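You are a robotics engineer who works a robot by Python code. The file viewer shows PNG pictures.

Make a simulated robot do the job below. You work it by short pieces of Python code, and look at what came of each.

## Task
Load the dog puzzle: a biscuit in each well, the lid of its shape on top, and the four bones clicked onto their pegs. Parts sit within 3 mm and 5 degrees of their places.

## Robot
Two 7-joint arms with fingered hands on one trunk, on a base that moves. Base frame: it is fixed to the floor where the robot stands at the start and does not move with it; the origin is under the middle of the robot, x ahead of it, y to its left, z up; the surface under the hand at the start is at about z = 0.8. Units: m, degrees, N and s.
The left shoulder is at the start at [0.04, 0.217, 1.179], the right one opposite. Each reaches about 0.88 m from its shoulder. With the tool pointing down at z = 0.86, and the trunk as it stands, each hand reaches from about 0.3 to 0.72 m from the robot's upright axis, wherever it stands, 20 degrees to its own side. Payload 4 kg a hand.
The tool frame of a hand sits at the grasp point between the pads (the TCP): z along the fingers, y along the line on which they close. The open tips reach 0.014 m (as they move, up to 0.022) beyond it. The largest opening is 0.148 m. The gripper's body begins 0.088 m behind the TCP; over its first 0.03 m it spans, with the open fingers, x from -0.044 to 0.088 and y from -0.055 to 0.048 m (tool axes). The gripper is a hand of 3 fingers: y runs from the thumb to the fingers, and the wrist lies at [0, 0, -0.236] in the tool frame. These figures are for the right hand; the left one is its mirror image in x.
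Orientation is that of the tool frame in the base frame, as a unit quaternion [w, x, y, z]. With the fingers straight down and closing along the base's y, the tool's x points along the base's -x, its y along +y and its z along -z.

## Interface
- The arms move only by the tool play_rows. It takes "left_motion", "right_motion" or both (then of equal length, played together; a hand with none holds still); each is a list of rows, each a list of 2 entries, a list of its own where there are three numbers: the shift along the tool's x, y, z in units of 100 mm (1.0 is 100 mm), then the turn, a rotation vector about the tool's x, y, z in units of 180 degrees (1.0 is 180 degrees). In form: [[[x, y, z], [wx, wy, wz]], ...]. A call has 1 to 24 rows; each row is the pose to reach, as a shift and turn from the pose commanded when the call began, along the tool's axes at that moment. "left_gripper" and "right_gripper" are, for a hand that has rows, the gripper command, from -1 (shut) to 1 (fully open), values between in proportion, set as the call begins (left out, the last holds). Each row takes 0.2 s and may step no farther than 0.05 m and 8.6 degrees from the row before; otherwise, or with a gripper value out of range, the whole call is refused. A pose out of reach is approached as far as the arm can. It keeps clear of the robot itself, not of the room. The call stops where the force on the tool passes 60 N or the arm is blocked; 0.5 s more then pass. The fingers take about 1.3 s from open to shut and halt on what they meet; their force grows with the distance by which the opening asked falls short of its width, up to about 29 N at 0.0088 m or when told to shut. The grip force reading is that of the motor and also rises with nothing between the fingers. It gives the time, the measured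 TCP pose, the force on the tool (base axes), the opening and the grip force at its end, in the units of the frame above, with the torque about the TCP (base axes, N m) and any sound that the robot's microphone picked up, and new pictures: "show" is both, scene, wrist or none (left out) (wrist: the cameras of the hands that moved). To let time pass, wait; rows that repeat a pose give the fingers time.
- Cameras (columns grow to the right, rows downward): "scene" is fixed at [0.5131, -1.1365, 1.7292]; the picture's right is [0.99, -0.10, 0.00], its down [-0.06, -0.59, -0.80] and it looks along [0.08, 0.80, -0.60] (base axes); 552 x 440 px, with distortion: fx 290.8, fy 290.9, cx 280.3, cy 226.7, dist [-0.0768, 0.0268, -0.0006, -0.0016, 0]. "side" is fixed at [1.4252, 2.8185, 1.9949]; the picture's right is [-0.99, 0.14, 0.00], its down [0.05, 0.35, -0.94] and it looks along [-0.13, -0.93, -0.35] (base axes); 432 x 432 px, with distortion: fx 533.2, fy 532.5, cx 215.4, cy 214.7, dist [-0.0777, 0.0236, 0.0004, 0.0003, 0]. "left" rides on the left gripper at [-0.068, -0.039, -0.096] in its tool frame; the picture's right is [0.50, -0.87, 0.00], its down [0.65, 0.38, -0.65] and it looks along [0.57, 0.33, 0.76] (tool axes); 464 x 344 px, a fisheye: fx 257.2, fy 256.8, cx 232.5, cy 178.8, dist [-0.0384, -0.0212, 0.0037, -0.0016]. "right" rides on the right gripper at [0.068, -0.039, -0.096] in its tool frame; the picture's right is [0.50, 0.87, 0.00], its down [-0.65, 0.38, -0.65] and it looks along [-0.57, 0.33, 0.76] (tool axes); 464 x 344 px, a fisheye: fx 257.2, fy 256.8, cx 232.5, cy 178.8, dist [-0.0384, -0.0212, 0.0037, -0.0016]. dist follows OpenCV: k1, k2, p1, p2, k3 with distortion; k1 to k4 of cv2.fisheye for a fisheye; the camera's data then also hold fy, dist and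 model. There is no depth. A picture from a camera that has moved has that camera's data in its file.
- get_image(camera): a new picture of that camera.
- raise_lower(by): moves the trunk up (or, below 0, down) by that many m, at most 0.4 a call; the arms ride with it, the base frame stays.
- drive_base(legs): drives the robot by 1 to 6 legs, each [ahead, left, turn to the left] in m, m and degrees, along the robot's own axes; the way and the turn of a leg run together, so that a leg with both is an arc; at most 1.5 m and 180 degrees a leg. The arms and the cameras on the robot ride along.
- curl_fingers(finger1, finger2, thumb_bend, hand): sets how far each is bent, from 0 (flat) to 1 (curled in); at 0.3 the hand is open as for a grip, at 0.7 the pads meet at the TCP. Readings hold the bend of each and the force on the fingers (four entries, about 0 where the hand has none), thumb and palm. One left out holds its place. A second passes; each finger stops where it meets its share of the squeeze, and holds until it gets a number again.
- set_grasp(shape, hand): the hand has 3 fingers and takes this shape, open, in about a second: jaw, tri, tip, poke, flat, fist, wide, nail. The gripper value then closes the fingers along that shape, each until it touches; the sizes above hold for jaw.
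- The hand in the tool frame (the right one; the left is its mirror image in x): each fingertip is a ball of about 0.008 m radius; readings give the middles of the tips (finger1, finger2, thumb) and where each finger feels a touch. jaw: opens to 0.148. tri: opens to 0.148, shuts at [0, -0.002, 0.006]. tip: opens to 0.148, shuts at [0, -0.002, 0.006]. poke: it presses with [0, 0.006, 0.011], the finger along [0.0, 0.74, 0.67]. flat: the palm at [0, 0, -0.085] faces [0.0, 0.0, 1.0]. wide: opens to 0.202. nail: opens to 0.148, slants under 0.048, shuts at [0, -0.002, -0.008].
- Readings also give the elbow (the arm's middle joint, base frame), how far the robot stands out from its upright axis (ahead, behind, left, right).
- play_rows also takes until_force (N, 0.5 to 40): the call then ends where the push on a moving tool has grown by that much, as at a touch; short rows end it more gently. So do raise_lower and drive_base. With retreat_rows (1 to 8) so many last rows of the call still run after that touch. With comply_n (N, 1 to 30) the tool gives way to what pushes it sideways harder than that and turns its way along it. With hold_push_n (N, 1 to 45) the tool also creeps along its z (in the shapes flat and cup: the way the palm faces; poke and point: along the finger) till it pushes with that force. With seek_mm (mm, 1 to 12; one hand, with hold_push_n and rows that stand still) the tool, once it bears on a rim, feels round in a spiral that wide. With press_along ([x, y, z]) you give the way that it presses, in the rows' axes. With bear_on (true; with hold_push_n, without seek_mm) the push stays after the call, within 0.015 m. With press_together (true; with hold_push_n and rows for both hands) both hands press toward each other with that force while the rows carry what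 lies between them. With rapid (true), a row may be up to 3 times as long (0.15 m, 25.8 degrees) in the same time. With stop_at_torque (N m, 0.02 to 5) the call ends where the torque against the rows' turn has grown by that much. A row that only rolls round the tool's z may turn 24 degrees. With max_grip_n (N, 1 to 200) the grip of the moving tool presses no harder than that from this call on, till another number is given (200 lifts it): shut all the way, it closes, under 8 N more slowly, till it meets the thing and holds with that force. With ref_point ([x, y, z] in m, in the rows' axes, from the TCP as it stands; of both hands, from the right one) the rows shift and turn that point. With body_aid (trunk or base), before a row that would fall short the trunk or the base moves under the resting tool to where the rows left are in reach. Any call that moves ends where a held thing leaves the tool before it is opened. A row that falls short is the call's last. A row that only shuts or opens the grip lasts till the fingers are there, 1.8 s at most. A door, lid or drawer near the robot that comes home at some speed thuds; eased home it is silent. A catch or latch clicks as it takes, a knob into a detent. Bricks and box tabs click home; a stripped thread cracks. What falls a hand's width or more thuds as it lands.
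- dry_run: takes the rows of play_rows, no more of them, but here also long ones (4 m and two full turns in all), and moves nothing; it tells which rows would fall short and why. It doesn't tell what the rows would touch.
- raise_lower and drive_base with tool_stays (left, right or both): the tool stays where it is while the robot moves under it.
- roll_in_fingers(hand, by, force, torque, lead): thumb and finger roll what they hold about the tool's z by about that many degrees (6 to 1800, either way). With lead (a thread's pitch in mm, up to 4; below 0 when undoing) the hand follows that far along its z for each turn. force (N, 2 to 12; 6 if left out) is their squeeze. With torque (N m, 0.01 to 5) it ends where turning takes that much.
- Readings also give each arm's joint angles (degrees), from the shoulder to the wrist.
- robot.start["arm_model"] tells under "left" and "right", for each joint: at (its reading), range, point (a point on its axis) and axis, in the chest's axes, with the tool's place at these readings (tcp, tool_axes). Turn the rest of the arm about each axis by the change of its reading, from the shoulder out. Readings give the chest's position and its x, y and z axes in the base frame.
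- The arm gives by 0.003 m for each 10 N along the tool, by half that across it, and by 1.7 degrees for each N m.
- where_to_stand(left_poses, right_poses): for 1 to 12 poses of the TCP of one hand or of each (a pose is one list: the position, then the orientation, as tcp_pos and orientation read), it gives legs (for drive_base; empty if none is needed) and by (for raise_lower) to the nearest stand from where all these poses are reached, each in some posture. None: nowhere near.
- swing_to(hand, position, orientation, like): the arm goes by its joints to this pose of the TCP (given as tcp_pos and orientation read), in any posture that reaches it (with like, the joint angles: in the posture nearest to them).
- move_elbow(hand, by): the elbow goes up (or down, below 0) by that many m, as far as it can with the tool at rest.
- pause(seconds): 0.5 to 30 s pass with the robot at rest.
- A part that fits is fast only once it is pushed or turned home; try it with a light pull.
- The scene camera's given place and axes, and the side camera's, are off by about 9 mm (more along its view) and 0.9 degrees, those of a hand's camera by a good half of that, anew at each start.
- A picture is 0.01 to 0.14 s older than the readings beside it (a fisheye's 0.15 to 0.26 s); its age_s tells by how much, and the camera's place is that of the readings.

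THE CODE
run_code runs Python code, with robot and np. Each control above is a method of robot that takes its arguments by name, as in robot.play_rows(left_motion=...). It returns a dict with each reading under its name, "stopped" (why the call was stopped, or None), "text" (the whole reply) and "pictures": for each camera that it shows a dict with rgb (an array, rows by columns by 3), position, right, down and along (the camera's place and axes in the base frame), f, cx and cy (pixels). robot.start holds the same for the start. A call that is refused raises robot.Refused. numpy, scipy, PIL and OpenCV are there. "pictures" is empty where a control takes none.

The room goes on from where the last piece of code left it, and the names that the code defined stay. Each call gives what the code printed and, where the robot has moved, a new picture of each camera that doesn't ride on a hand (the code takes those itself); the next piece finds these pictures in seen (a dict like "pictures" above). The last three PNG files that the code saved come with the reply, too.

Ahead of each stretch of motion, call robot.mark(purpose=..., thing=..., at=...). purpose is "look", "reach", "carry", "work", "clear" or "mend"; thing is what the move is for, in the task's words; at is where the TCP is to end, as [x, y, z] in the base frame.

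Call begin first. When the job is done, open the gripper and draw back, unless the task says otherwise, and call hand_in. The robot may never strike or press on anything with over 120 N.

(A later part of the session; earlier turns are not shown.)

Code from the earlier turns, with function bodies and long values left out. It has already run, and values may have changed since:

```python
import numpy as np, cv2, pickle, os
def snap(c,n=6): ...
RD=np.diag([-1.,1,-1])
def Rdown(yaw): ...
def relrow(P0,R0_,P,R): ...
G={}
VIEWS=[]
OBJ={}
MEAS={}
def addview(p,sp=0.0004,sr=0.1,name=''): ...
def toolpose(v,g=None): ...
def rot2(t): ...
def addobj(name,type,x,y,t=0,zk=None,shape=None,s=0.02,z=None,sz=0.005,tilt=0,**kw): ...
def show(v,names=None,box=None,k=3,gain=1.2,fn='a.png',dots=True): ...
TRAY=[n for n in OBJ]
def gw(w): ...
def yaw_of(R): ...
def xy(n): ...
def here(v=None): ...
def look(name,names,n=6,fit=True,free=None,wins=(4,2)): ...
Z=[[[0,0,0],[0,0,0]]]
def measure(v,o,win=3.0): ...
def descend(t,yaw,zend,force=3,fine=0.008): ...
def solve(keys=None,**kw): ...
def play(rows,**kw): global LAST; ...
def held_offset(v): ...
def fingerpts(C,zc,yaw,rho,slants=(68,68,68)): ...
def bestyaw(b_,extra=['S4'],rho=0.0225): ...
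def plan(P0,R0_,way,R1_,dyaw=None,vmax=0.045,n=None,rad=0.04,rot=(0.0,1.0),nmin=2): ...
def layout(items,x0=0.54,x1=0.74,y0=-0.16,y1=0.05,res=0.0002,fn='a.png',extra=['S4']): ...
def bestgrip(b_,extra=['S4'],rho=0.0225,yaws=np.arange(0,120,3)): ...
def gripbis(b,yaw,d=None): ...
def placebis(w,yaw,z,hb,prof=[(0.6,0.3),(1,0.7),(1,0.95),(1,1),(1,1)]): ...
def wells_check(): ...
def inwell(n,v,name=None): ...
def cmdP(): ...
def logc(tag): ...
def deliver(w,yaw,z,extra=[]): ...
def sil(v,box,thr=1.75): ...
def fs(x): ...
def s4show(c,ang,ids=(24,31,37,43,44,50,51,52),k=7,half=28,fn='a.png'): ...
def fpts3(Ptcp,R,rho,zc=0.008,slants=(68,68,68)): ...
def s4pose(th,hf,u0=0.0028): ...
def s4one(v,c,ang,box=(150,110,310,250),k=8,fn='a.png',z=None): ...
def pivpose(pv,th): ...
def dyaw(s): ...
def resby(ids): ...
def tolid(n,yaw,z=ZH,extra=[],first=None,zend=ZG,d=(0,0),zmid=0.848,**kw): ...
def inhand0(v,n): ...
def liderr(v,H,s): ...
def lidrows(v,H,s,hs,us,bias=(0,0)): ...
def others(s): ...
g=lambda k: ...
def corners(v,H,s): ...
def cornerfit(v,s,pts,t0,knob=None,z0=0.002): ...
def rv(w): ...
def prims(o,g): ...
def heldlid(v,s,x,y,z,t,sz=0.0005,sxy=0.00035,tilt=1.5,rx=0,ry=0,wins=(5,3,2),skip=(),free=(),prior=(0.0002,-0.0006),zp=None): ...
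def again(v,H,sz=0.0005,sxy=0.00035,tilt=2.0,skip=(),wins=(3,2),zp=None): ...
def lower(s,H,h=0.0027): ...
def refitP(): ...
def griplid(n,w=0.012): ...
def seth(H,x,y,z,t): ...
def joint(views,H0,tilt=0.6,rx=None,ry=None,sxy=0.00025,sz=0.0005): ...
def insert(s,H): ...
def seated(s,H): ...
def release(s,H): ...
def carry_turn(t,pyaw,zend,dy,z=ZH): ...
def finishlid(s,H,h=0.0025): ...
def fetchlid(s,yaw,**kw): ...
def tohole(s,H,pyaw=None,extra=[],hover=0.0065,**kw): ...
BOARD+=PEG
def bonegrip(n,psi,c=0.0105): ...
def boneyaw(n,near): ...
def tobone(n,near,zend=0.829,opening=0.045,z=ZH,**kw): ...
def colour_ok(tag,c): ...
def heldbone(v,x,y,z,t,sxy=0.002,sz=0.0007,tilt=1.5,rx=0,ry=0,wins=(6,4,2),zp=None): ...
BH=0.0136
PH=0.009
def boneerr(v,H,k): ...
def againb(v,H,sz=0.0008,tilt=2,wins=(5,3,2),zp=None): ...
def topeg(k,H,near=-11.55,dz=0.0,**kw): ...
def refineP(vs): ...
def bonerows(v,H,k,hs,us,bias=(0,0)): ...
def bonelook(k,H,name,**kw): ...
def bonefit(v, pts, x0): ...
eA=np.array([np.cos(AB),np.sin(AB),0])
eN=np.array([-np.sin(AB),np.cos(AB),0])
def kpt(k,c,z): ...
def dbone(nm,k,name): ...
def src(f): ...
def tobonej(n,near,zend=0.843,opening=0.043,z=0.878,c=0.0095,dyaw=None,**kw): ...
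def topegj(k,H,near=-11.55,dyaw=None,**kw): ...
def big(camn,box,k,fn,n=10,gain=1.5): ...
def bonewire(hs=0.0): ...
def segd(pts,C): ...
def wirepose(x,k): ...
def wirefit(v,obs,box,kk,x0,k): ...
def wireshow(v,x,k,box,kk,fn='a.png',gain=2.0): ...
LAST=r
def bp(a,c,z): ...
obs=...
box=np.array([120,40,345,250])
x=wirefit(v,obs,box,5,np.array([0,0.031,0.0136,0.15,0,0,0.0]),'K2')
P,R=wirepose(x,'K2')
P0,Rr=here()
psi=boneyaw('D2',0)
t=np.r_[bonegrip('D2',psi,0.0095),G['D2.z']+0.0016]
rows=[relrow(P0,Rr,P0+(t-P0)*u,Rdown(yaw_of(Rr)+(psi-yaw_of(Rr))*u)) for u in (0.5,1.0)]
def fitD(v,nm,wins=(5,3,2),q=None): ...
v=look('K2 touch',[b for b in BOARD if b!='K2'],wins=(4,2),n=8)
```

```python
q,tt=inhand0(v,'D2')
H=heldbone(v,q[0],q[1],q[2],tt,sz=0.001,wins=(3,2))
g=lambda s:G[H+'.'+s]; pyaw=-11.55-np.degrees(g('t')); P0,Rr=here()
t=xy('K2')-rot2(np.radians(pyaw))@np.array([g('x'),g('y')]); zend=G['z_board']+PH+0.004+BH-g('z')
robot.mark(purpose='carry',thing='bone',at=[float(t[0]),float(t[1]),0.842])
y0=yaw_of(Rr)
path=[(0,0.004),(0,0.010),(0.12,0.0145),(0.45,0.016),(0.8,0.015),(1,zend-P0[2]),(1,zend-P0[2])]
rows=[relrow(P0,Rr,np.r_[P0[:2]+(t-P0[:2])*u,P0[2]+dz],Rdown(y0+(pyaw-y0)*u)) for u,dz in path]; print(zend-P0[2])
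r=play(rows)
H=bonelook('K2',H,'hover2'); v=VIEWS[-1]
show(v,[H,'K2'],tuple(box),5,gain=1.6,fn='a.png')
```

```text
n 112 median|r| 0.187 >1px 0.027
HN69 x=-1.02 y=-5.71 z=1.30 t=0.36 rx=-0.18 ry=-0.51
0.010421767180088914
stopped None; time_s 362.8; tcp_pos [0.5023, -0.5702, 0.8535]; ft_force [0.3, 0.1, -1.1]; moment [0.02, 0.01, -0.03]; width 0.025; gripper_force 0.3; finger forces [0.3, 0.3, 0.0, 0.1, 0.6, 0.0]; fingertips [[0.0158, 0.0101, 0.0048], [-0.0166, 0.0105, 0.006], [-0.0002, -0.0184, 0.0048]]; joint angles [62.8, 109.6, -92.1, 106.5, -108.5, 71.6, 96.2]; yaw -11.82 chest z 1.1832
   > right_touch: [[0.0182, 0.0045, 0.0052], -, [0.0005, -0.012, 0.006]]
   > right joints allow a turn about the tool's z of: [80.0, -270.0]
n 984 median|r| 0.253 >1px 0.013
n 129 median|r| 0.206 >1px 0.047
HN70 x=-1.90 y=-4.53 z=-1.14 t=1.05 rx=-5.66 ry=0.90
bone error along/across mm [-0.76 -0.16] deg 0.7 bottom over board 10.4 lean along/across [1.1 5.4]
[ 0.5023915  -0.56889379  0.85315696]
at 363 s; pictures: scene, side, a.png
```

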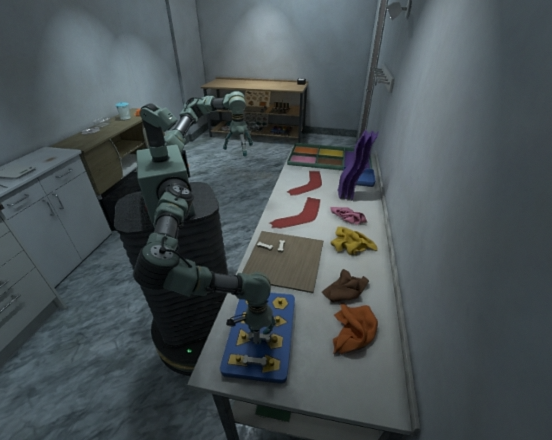

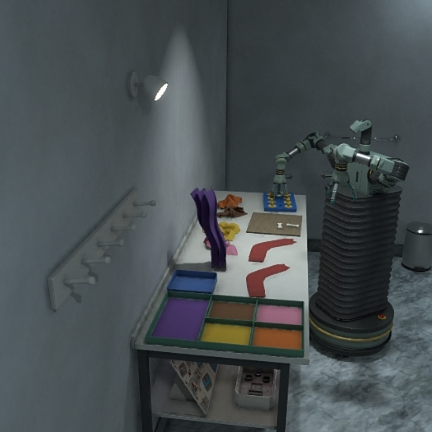

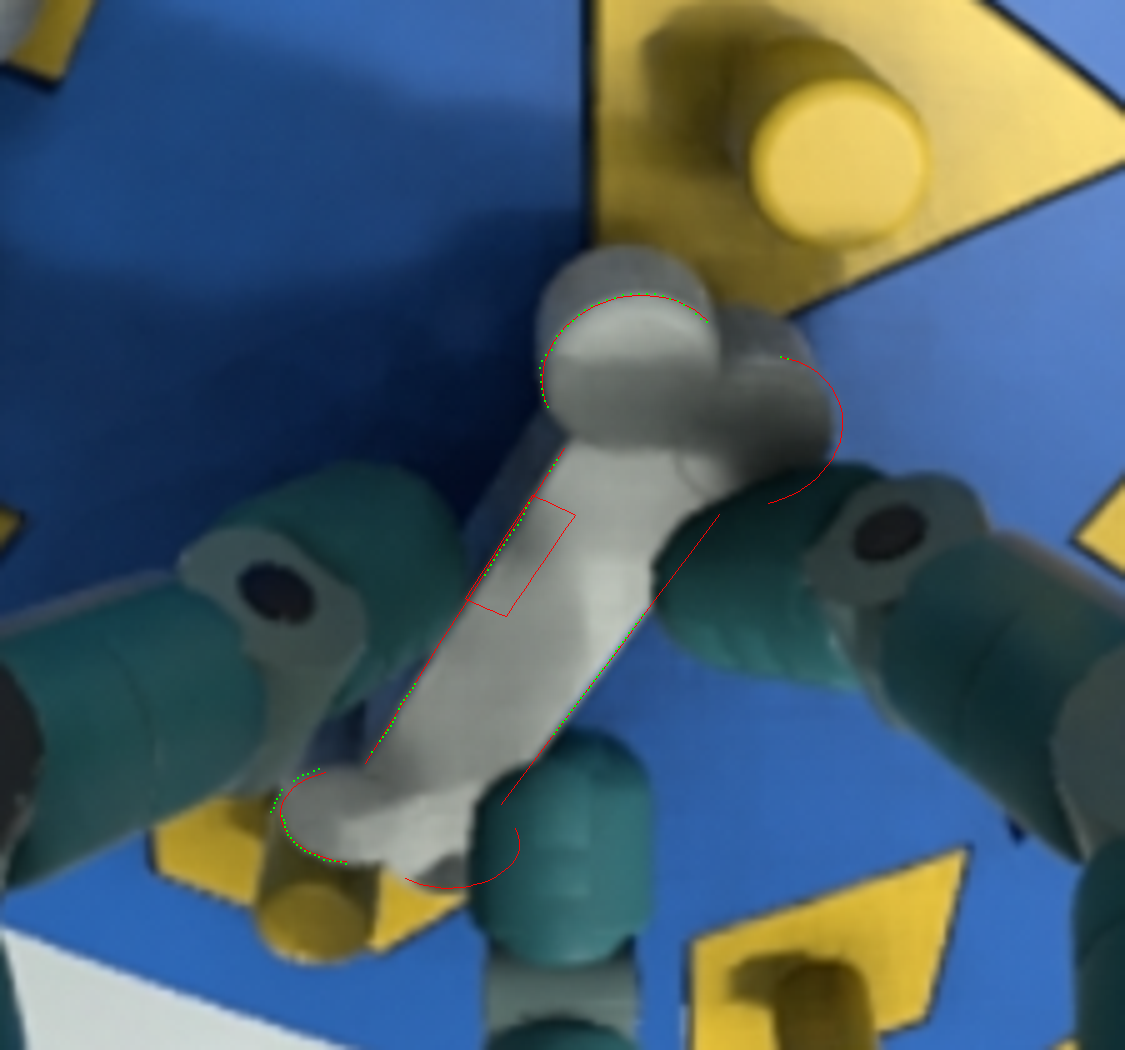

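```python
v=look('K2 hover3',[b for b in BOARD if b!='K2'],wins=(4,2),n=16); print(v['p'].get('age_s'))
H=againb(v,H,sz=0.001,tilt=6); boneerr(v,H,'K2')
show(v,[],(165,80,300,228),8,gain=2.0,fn='a.png')
```

```text
n 984 median|r| 0.252 >1px 0.014
0.222
n 133 median|r| 0.136 >1px 0.06
HN71 x=-1.52 y=-4.29 z=-1.81 t=1.02 rx=-5.62 ry=0.36
bone error along/across mm [-0.25  0.09] deg 0.7 bottom over board 9.7 lean along/across [0.6 5.4]
at 363 s; pictures: a.png
```

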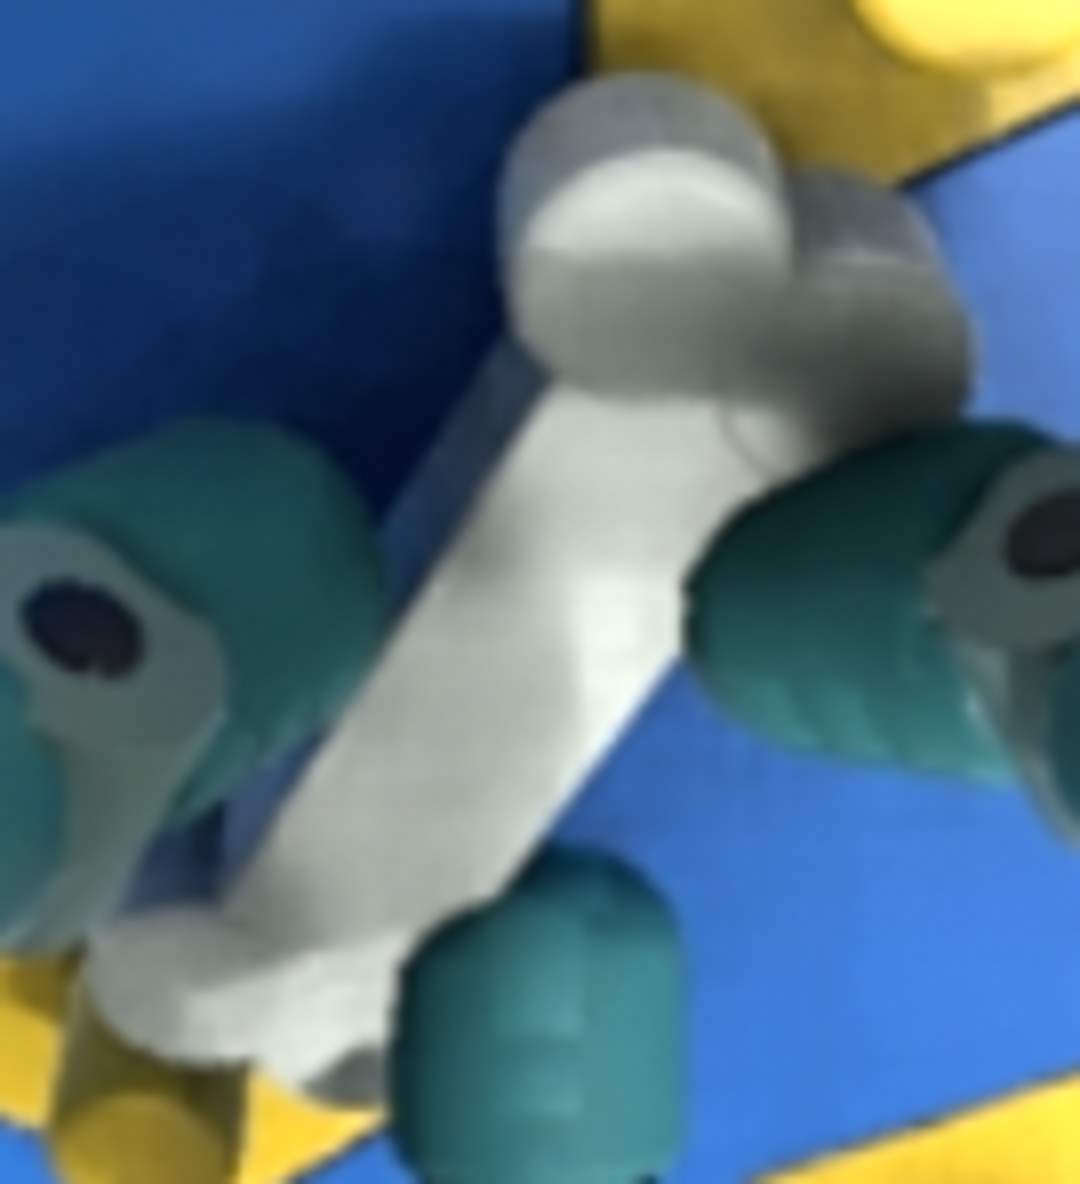

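```python
P0,Rr=here(); y0=yaw_of(Rr)
robot.mark(purpose='carry',thing='bone',at=[float(P0[0]),float(P0[1]),0.843])
path=[(-0.0012,0.0),(-0.0027,0.2),(-0.0045,0.5),(-0.0063,0.8),(-0.008,1.0)]
rows=[relrow(P0,Rr,P0+[0,0,dz]-0.0009*u*eN+0.0002*eA,Rdown(y0-0.5)) for dz,u in path]
r=play(rows,until_force=2.5)
v=look('K2 on',[b for b in BOARD if b!='K2'],wins=(4,2),n=12)
H=againb(v,H,sz=0.002,tilt=5); boneerr(v,H,'K2'); print(here()[0])
show(v,[H,'K2'],tuple(box),5,gain=1.6,fn='a.png')
```

```text
stopped None; time_s 364.2; tcp_pos [0.5021, -0.5708, 0.8456]; ft_force [-1.1, -0.9, 0.9]; moment [0.0, -0.04, -0.02]; width 0.0238; gripper_force 0.8; finger forces [0.5, 0.4, 0.0, 0.0, 0.7, 0.1]; fingertips [[0.0174, 0.01, 0.005], [-0.0166, 0.0105, 0.006], [-0.0003, -0.02, 0.0061]]; joint angles [62.7, 109.1, -93.2, 106.4, -109.1, 69.9, 97.9]; yaw -12.40 chest z 1.1832
   > right_touch: [[0.0192, 0.004, 0.0053], [-0.0228, 0.0065, 0.0064], [0.0, -0.0125, 0.0059]]
   > right joints allow a turn about the tool's z of: [80.0, -270.0]
n 990 median|r| 0.271 >1px 0.027
n 156 median|r| 0.131 >1px 0.032
HN72 x=-1.38 y=-4.90 z=-1.70 t=0.70 rx=-4.02 ry=2.39
bone error along/across mm [-0.84 -0.82] deg -0.18 bottom over board 3.4 lean along/across [2.7 4.2]
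[ 0.50209945 -0.5694145   0.8467354 ]
at 364 s; pictures: scene, side, a.png
```

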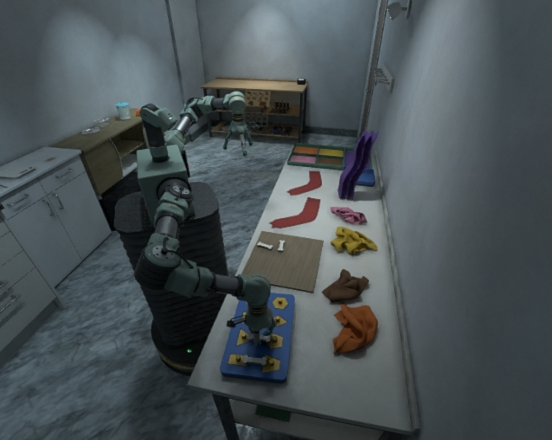

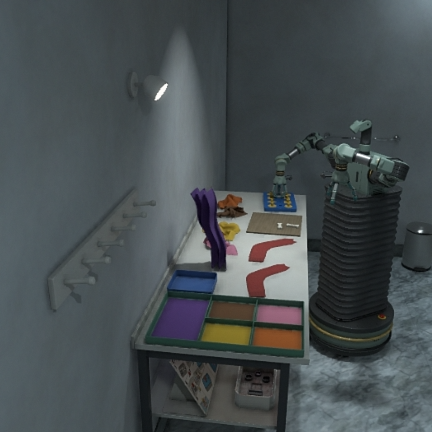

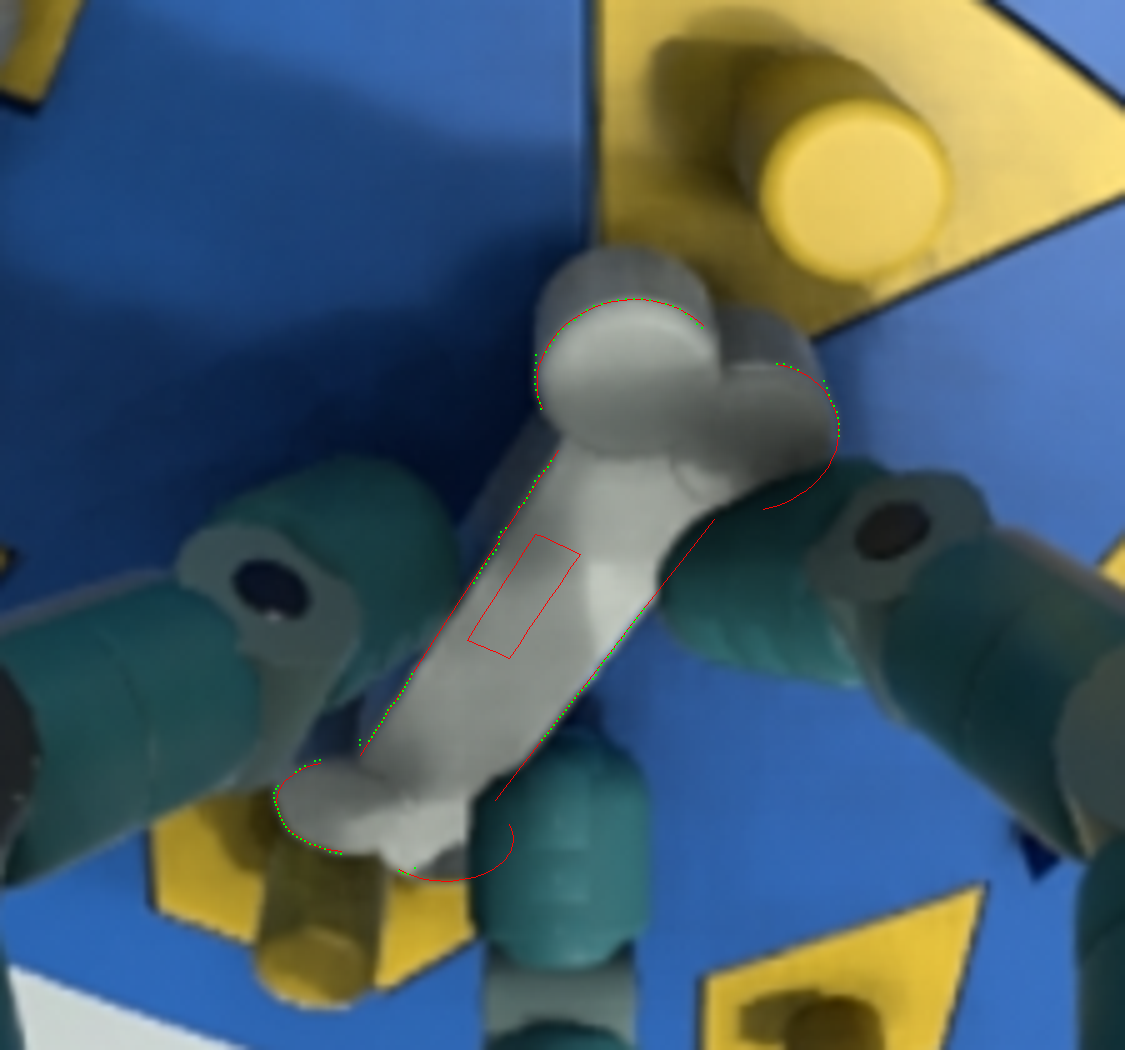

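```python
P0,Rr=here(); y0=yaw_of(Rr)
robot.mark(purpose='work',thing='bone',at=[float(P0[0]),float(P0[1]),0.8425])
rows=[relrow(P0,Rr,P0+[0,0,-0.001*i]+0.0004*min(i/2,1)*eA+0.0005*min(i/2,1)*eN,Rr) for i in range(1,11)]
r=play(rows,right_gripper=gw(0.0222),until_force=11)
v=look('K2 press',[b for b in BOARD if b!='K2'],wins=(4,2),n=12)
fitD(v,'D2',q=(-0.0008,-0.0058,0.3)); boneerr(v,'D2','K2')
show(v,['D2','K2'],tuple(box),5,gain=1.6,fn='a.png')
```

```text
stopped stopped in row 10 (right hand): the force on the tool changed by as much as was asked; the commanded pose now lies on the row's line, as far along as the tool got; time_s 366.9; tcp_pos [0.5023, -0.5713, 0.843]; ft_force [-0.4, -0.4, 2.4]; moment [-0.07, -0.01, -0.01]; width 0.0225; gripper_force 4.0; finger forces [2.2, 2.3, 0.0, 0.0, 6.8, 0.0]; fingertips [[0.0136, 0.0082, 0.0054], [-0.0147, 0.009, 0.0049], [0.0001, -0.0191, 0.0052]]; joint angles [62.4, 108.8, -93.6, 106.4, -109.3, 69.1, 98.8]; yaw -12.29 chest z 1.1831
   > right_touch: [[0.0137, 0.0027, 0.0051], [-0.0145, 0.0046, 0.0043], [0.0001, -0.0153, 0.0088]]
   > right joints allow a turn about the tool's z of: [70.0, -270.0]
   > heard: snap
   > stopped in row 10 (right hand): the force on the tool changed by as much as was asked; the commanded pose now lies on the row's line, as far along as the tool got
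n 992 median|r| 0.24 >1px 0.017
n 144 median|r| 0.226 >1px 0.049
(array([-0.00152341, -0.00495282,  0.00045077]), np.float64(1.2016762334218836)) tcp over board 13.8
bone error along/across mm [-0.13 -0.36] deg 0.32 bottom over board 0.7 lean along/across [-0.1  1.7]
at 367 s; pictures: scene, side, a.png
```

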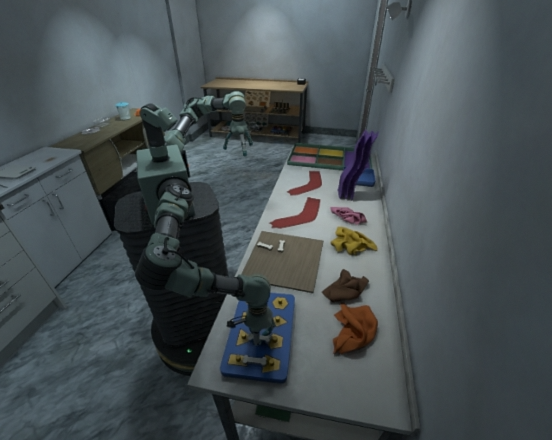

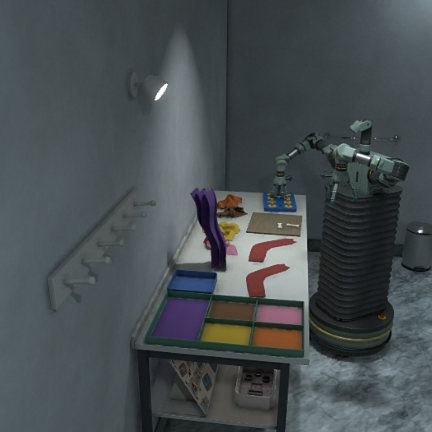

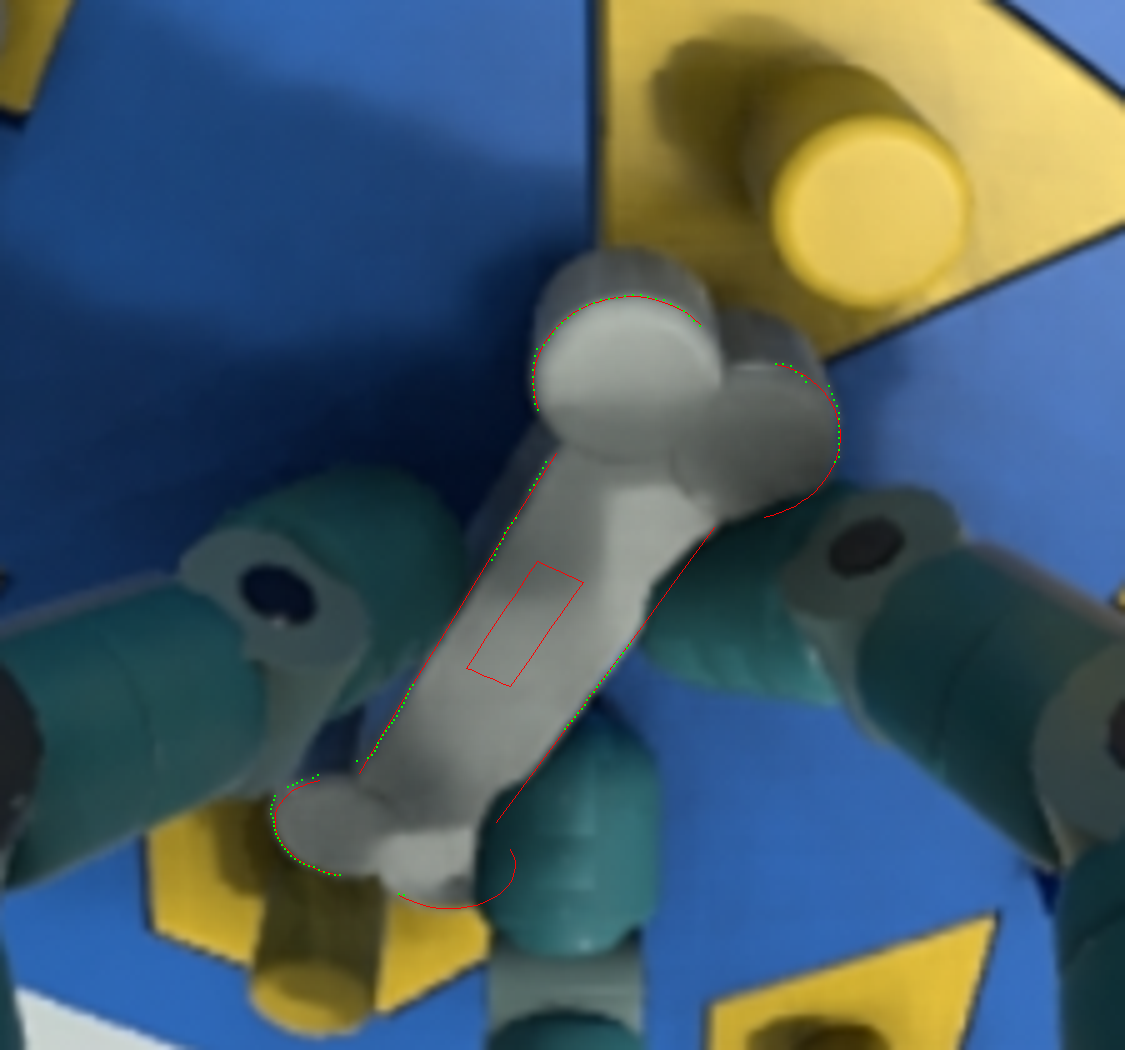

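```python
P0,Rr=here()
robot.mark(purpose='work',thing='bone',at=[float(a) for a in P0+[0,0,0.0035]])
r=play([relrow(P0,Rr,P0+[0,0,z],Rr) for z in (0.0012,0.0024,0.0036,0.0036,0.0036)],until_force=4.5)
v=dbone('D2','K2','pull')
```

```text
stopped None; time_s 368.5; tcp_pos [0.5025, -0.569, 0.8455]; ft_force [-0.5, -0.9, -1.5]; moment [-0.04, 0.02, -0.01]; width 0.0222; gripper_force 1.4; finger forces [0.8, 1.0, 0.0, 0.0, 2.7, 0.0]; fingertips [[0.0154, 0.0078, 0.0051], [-0.0145, 0.0089, 0.0046], [0.0, -0.0201, 0.0057]]; joint angles [62.4, 109.0, -93.3, 106.6, -109.2, 69.4, 98.7]; yaw -12.40 chest z 1.1832
   > left_mean force: [-0.18, 0.3, 0.21]
   > right_mean force: [-0.86, -1.08, -1.74]
   > right_touch: [[0.0149, 0.0018, 0.0043], [-0.0188, 0.0044, 0.0052], [0.0, -0.0139, 0.0053]]
   > right joints allow a turn about the tool's z of: [80.0, -270.0]
n 1007 median|r| 0.257 >1px 0.02
[ 0.50243193 -0.56882456  0.84335289]
bone error along/across mm [-0.22 -0.5 ] deg 0.33 bottom over board 0.8 lean along/across [-0.1  2.2]
at 368 s; pictures: scene, side, a.png
```

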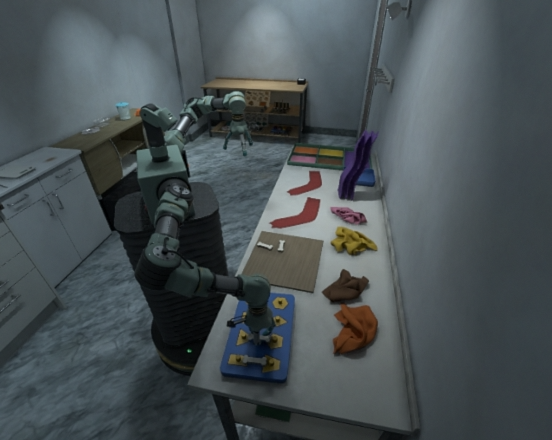

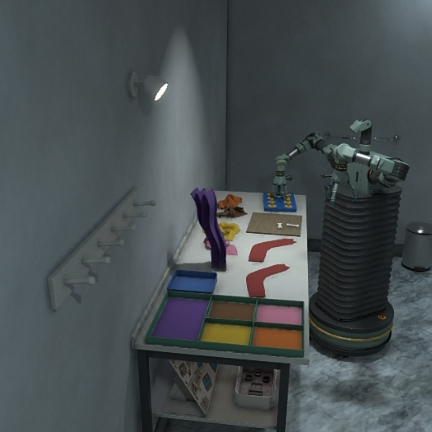

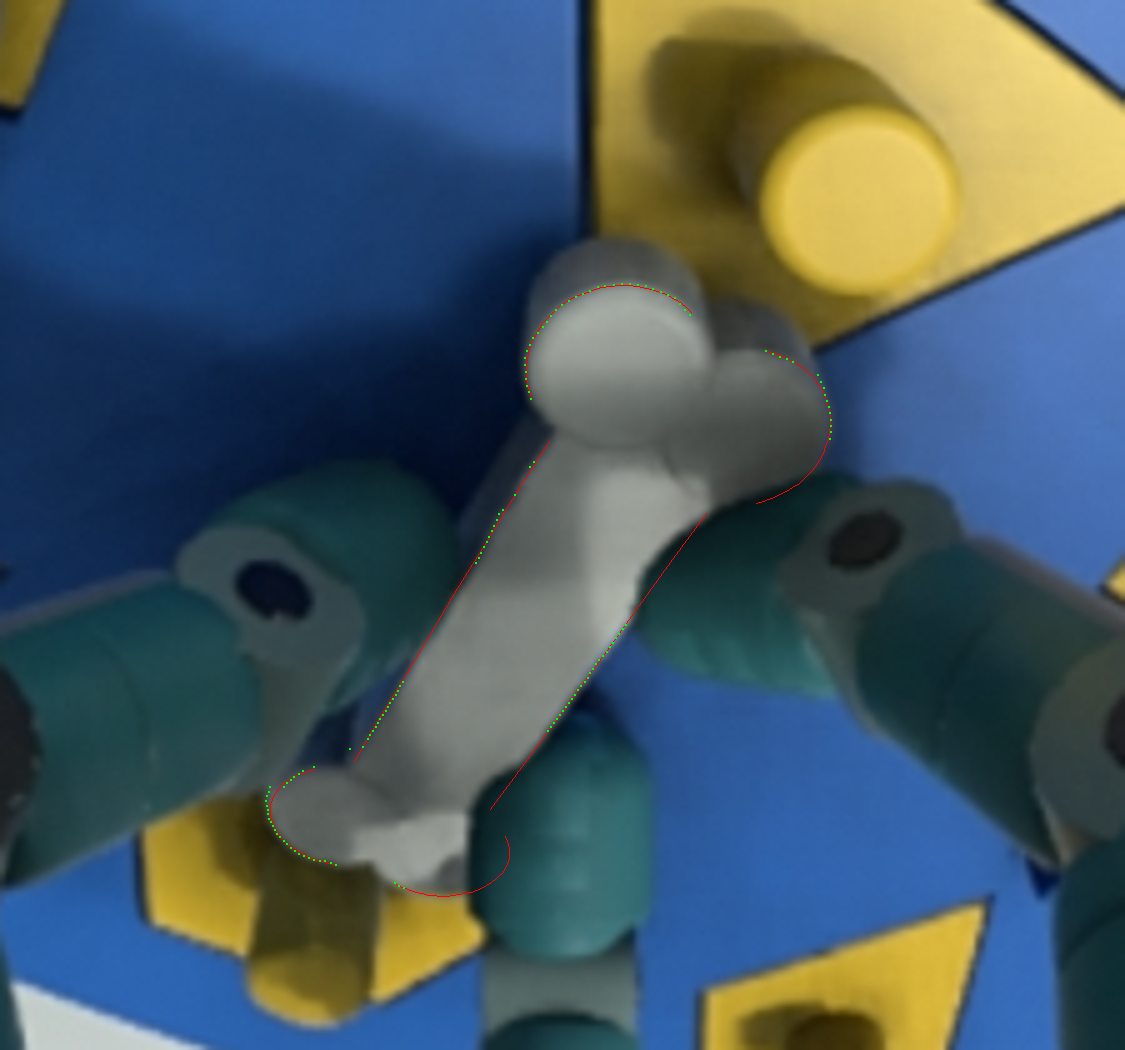

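```python
v=tobonej('N2',77)
show(v,None,None,3,gain=1.3,fn='a.png')
```

```text
stopped None; time_s 373.6; tcp_pos [0.6119, -0.0793, 0.8437]; ft_force [0.3, 0.1, -0.1]; moment [0.0, 0.01, 0.02]; width 0.0426; gripper_force 0.0; finger forces [0.1, 0.0, 0.1, 0.0, 0.1, 0.0]; fingertips [[0.0256, 0.0152, 0.0059], [-0.0246, 0.0141, 0.005], [-0.0004, -0.0297, 0.0058]]; joint angles [72.0, 40.8, -84.3, 110.2, -139.4, 107.8, 65.0]; yaw 77.34 chest z 1.1831
   > right joints allow a turn about the tool's z of: [130.0, -260.0]
n 309 median|r| 0.159 >1px 0.068
[ 0.61133174 -0.07863838  0.84406209] [ 0.62094355 -0.08125429] -102.6
at 374 s; pictures: scene, side, a.png
```

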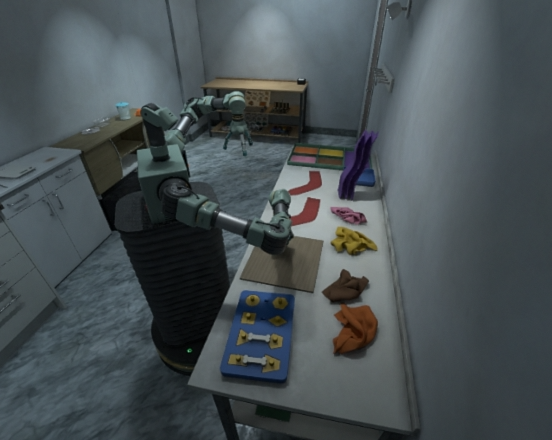

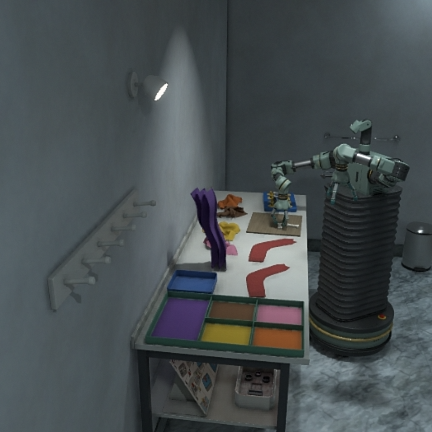

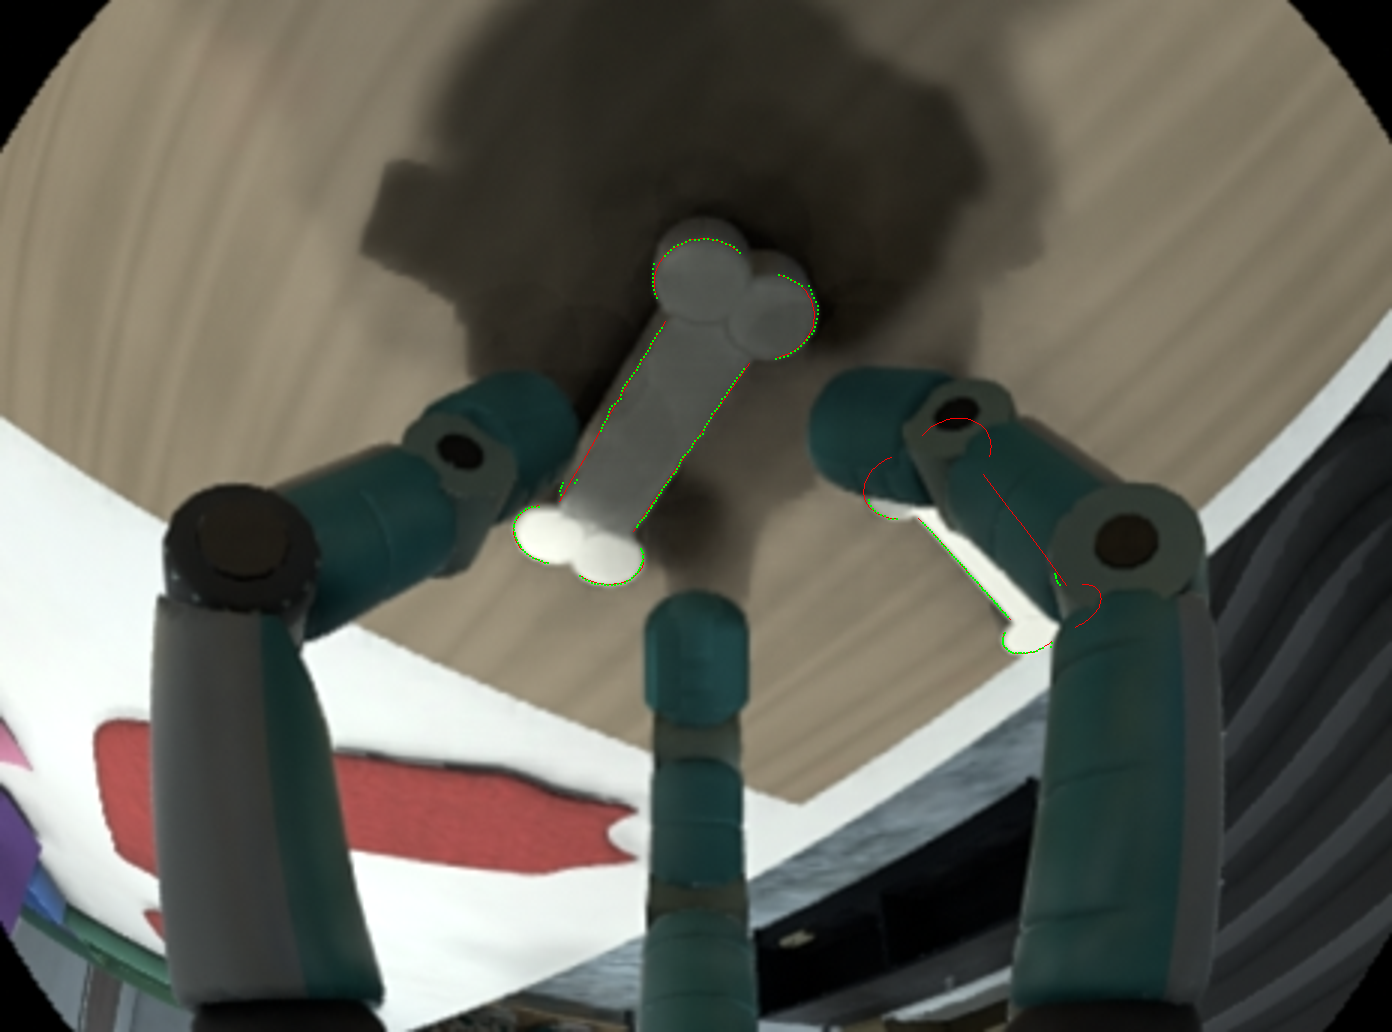

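```python
psi=boneyaw('N2',77); t=bonegrip('N2',psi,0.0085)
r=descend(t,psi,0.8265,force=3,fine=0.002)
v=look('N2 down',TRAY,wins=(4,2)); print(here()[0]); print(inhand0(v,'N2'))
show(v,['N2'],tuple(box),5,gain=1.6,fn='a.png')
```

```text
stopped None; time_s 374.8; tcp_pos [0.6128, -0.0813, 0.8277]; ft_force [-0.1, -0.1, 0.1]; moment [-0.02, -0.01, 0.0]; width 0.0426; gripper_force 0.2; finger forces [0.0, 0.1, 0.0, 0.0, 0.0, 0.1]; fingertips [[0.0256, 0.0152, 0.0059], [-0.0246, 0.0141, 0.005], [-0.0004, -0.0297, 0.0058]]; joint angles [70.1, 40.7, -84.7, 109.0, -140.4, 105.9, 65.0]; yaw 77.34 chest z 1.1831
   > right joints allow a turn about the tool's z of: [120.0, -260.0]
n 326 median|r| 0.153 >1px 0.052
[ 0.61341839 -0.08094256  0.82874727]
(array([ 0.00137358, -0.00740697, -0.00467399]), np.float64(-179.7967974637265))
at 375 s; pictures: scene, side, a.png
```

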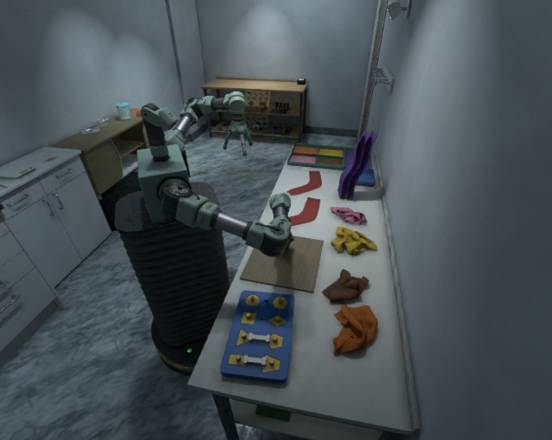

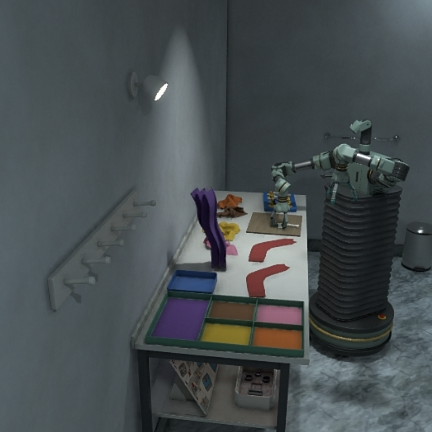

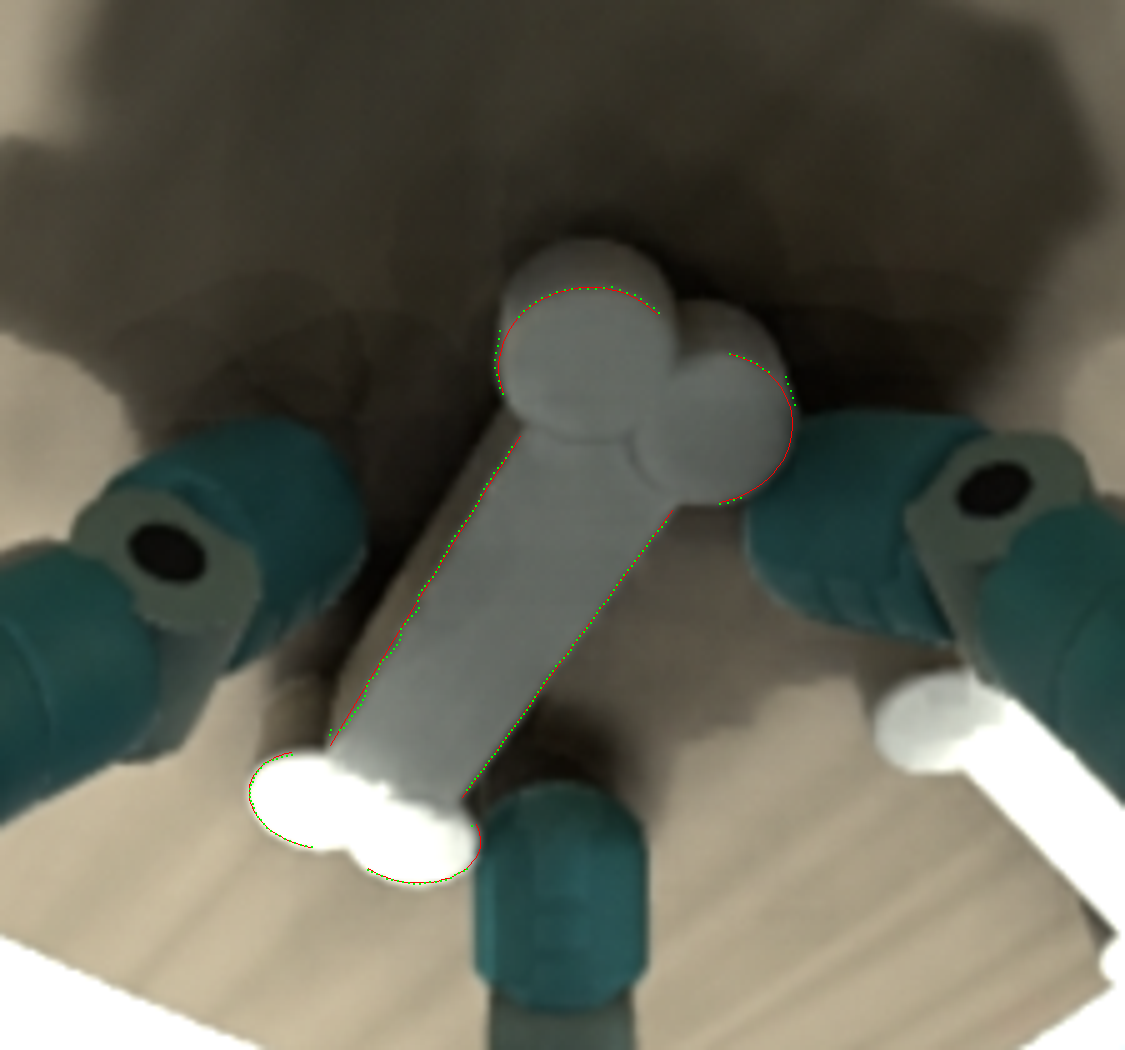

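```python
P0,Rr=here(); t=np.r_[bonegrip('N2',psi,0.0075),0.8260]
r=play([relrow(P0,Rr,t,Rdown(psi))])
v=look('N2 down2',TRAY,wins=(4,2)); q,tt=inhand0(v,'N2'); print(here()[0],q,tt)
if -0.0032<q[2]<-0.001:
    r=play(Z,right_gripper=gw(0.026))
    v=addview(snap('right',8),sp=0.0006,sr=0.15,name='N2 touch'); v['tips']=np.array(LAST['right_fingertips'])
    H=heldbone(v,q[0],-0.0063,q[2]+0.001,0,sz=0.0015)
    show(v,[H],tuple(box),5,gain=1.6,fn='a.png')
```

```text
stopped None; time_s 375.3; tcp_pos [0.6146, -0.0806, 0.8251]; ft_force [-0.1, -0.6, 0.8]; moment [-0.03, 0.02, 0.02]; width 0.0427; gripper_force 0.0; finger forces [0.7, 0.1, 0.0, 0.1, 0.1, 0.1]; fingertips [[0.0256, 0.0152, 0.0059], [-0.0246, 0.0141, 0.005], [-0.0004, -0.0297, 0.0058]]; joint angles [69.9, 40.3, -84.7, 108.7, -140.5, 105.8, 65.1]; yaw 77.34 chest z 1.1831
   > right_touch: [[0.0249, 0.014, 0.0151], -, -]
   > right joints allow a turn about the tool's z of: [120.0, -260.0]
n 332 median|r| 0.199 >1px 0.036
[ 0.61321922 -0.08043874  0.82570071] [ 0.00091764 -0.00771555 -0.00161739] -179.81643873364385
stopped None; time_s 376.7; tcp_pos [0.614, -0.08, 0.824]; ft_force [0.1, 0.3, -0.6]; moment [-0.02, -0.02, 0.0]; width 0.0259; gripper_force 3.7; finger forces [2.7, 2.7, 0.1, 0.0, 5.2, 0.1]; fingertips [[0.0086, 0.0078, 0.0021], [-0.0087, 0.0079, 0.0025], [0.0, -0.0201, 0.0052]]; joint angles [69.7, 40.4, -84.7, 108.7, -140.6, 105.7, 65.2]; yaw 77.34 chest z 1.1831
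   > left_mean force: [-0.17, -0.23, 0.0]
   > right_mean force: [-0.15, -0.34, 0.51]
   > right_touch: [[0.009, 0.0022, 0.0025], [-0.0083, 0.0021, 0.0016], [0.0004, -0.014, 0.0034]]
   > right joints allow a turn about the tool's z of: [120.0, -260.0]
n 141 median|r| 0.242 >1px 0.035
HN73 x=-0.58 y=-6.35 z=2.50 t=0.72 rx=3.86 ry=0.62
at 377 s; pictures: scene, side, a.png
```

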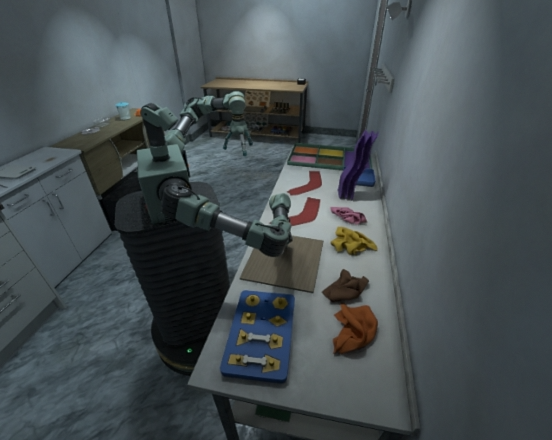

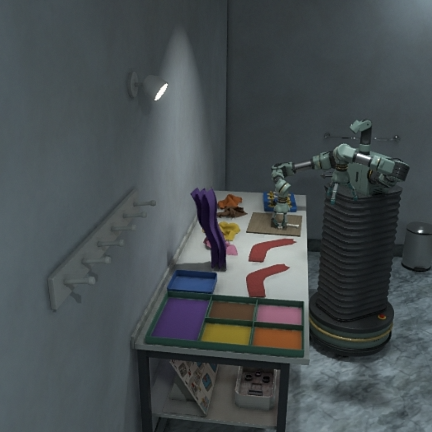

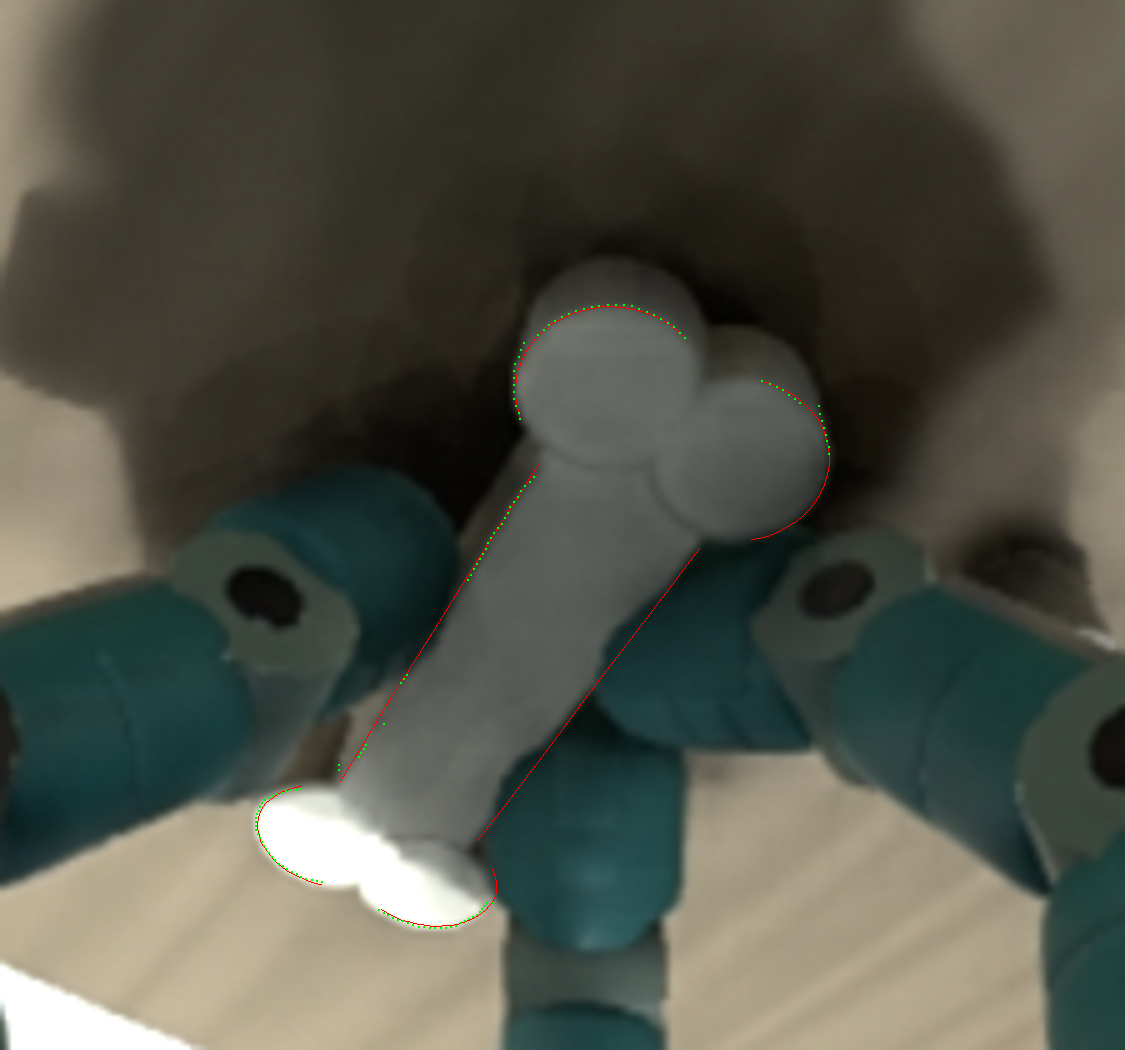

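```python
TRAY.remove('N2')
r=play(Z,right_gripper=gw(0.0226),max_grip_n=6)
v=addview(snap('right',8),sp=0.0006,sr=0.15,name='N2 grip'); v['tips']=np.array(LAST['right_fingertips'])
H=againb(v,H,sz=0.0015,tilt=4)
show(v,[H],tuple(box),5,gain=1.6,fn='a.png')
```

```text
stopped None; time_s 377.4; tcp_pos [0.6143, -0.0801, 0.8241]; ft_force [0.4, -0.3, 0.2]; moment [0.02, 0.0, 0.0]; width 0.0249; gripper_force 5.9; finger forces [2.4, 2.4, 0.0, 0.0, 5.2, 0.0]; fingertips [[0.0098, 0.0077, 0.0024], [-0.0103, 0.0079, 0.0025], [0.0, -0.0201, 0.0052]]; joint angles [69.8, 40.4, -84.7, 108.7, -140.6, 105.7, 65.2]; yaw 77.34 chest z 1.1831
   > left_mean force: [-0.36, 0.04, -0.19]
   > right_mean force: [0.02, -0.23, 0.6]
   > right_touch: [[0.0103, 0.0017, 0.0031], [-0.0098, 0.0016, 0.0022], [-0.0001, -0.0138, 0.0051]]
   > right joints allow a turn about the tool's z of: [120.0, -260.0]
n 148 median|r| 0.196 >1px 0.047
HN74 x=-0.60 y=-6.42 z=1.84 t=0.64 rx=2.72 ry=0.69
at 377 s; pictures: scene, side, a.png
```

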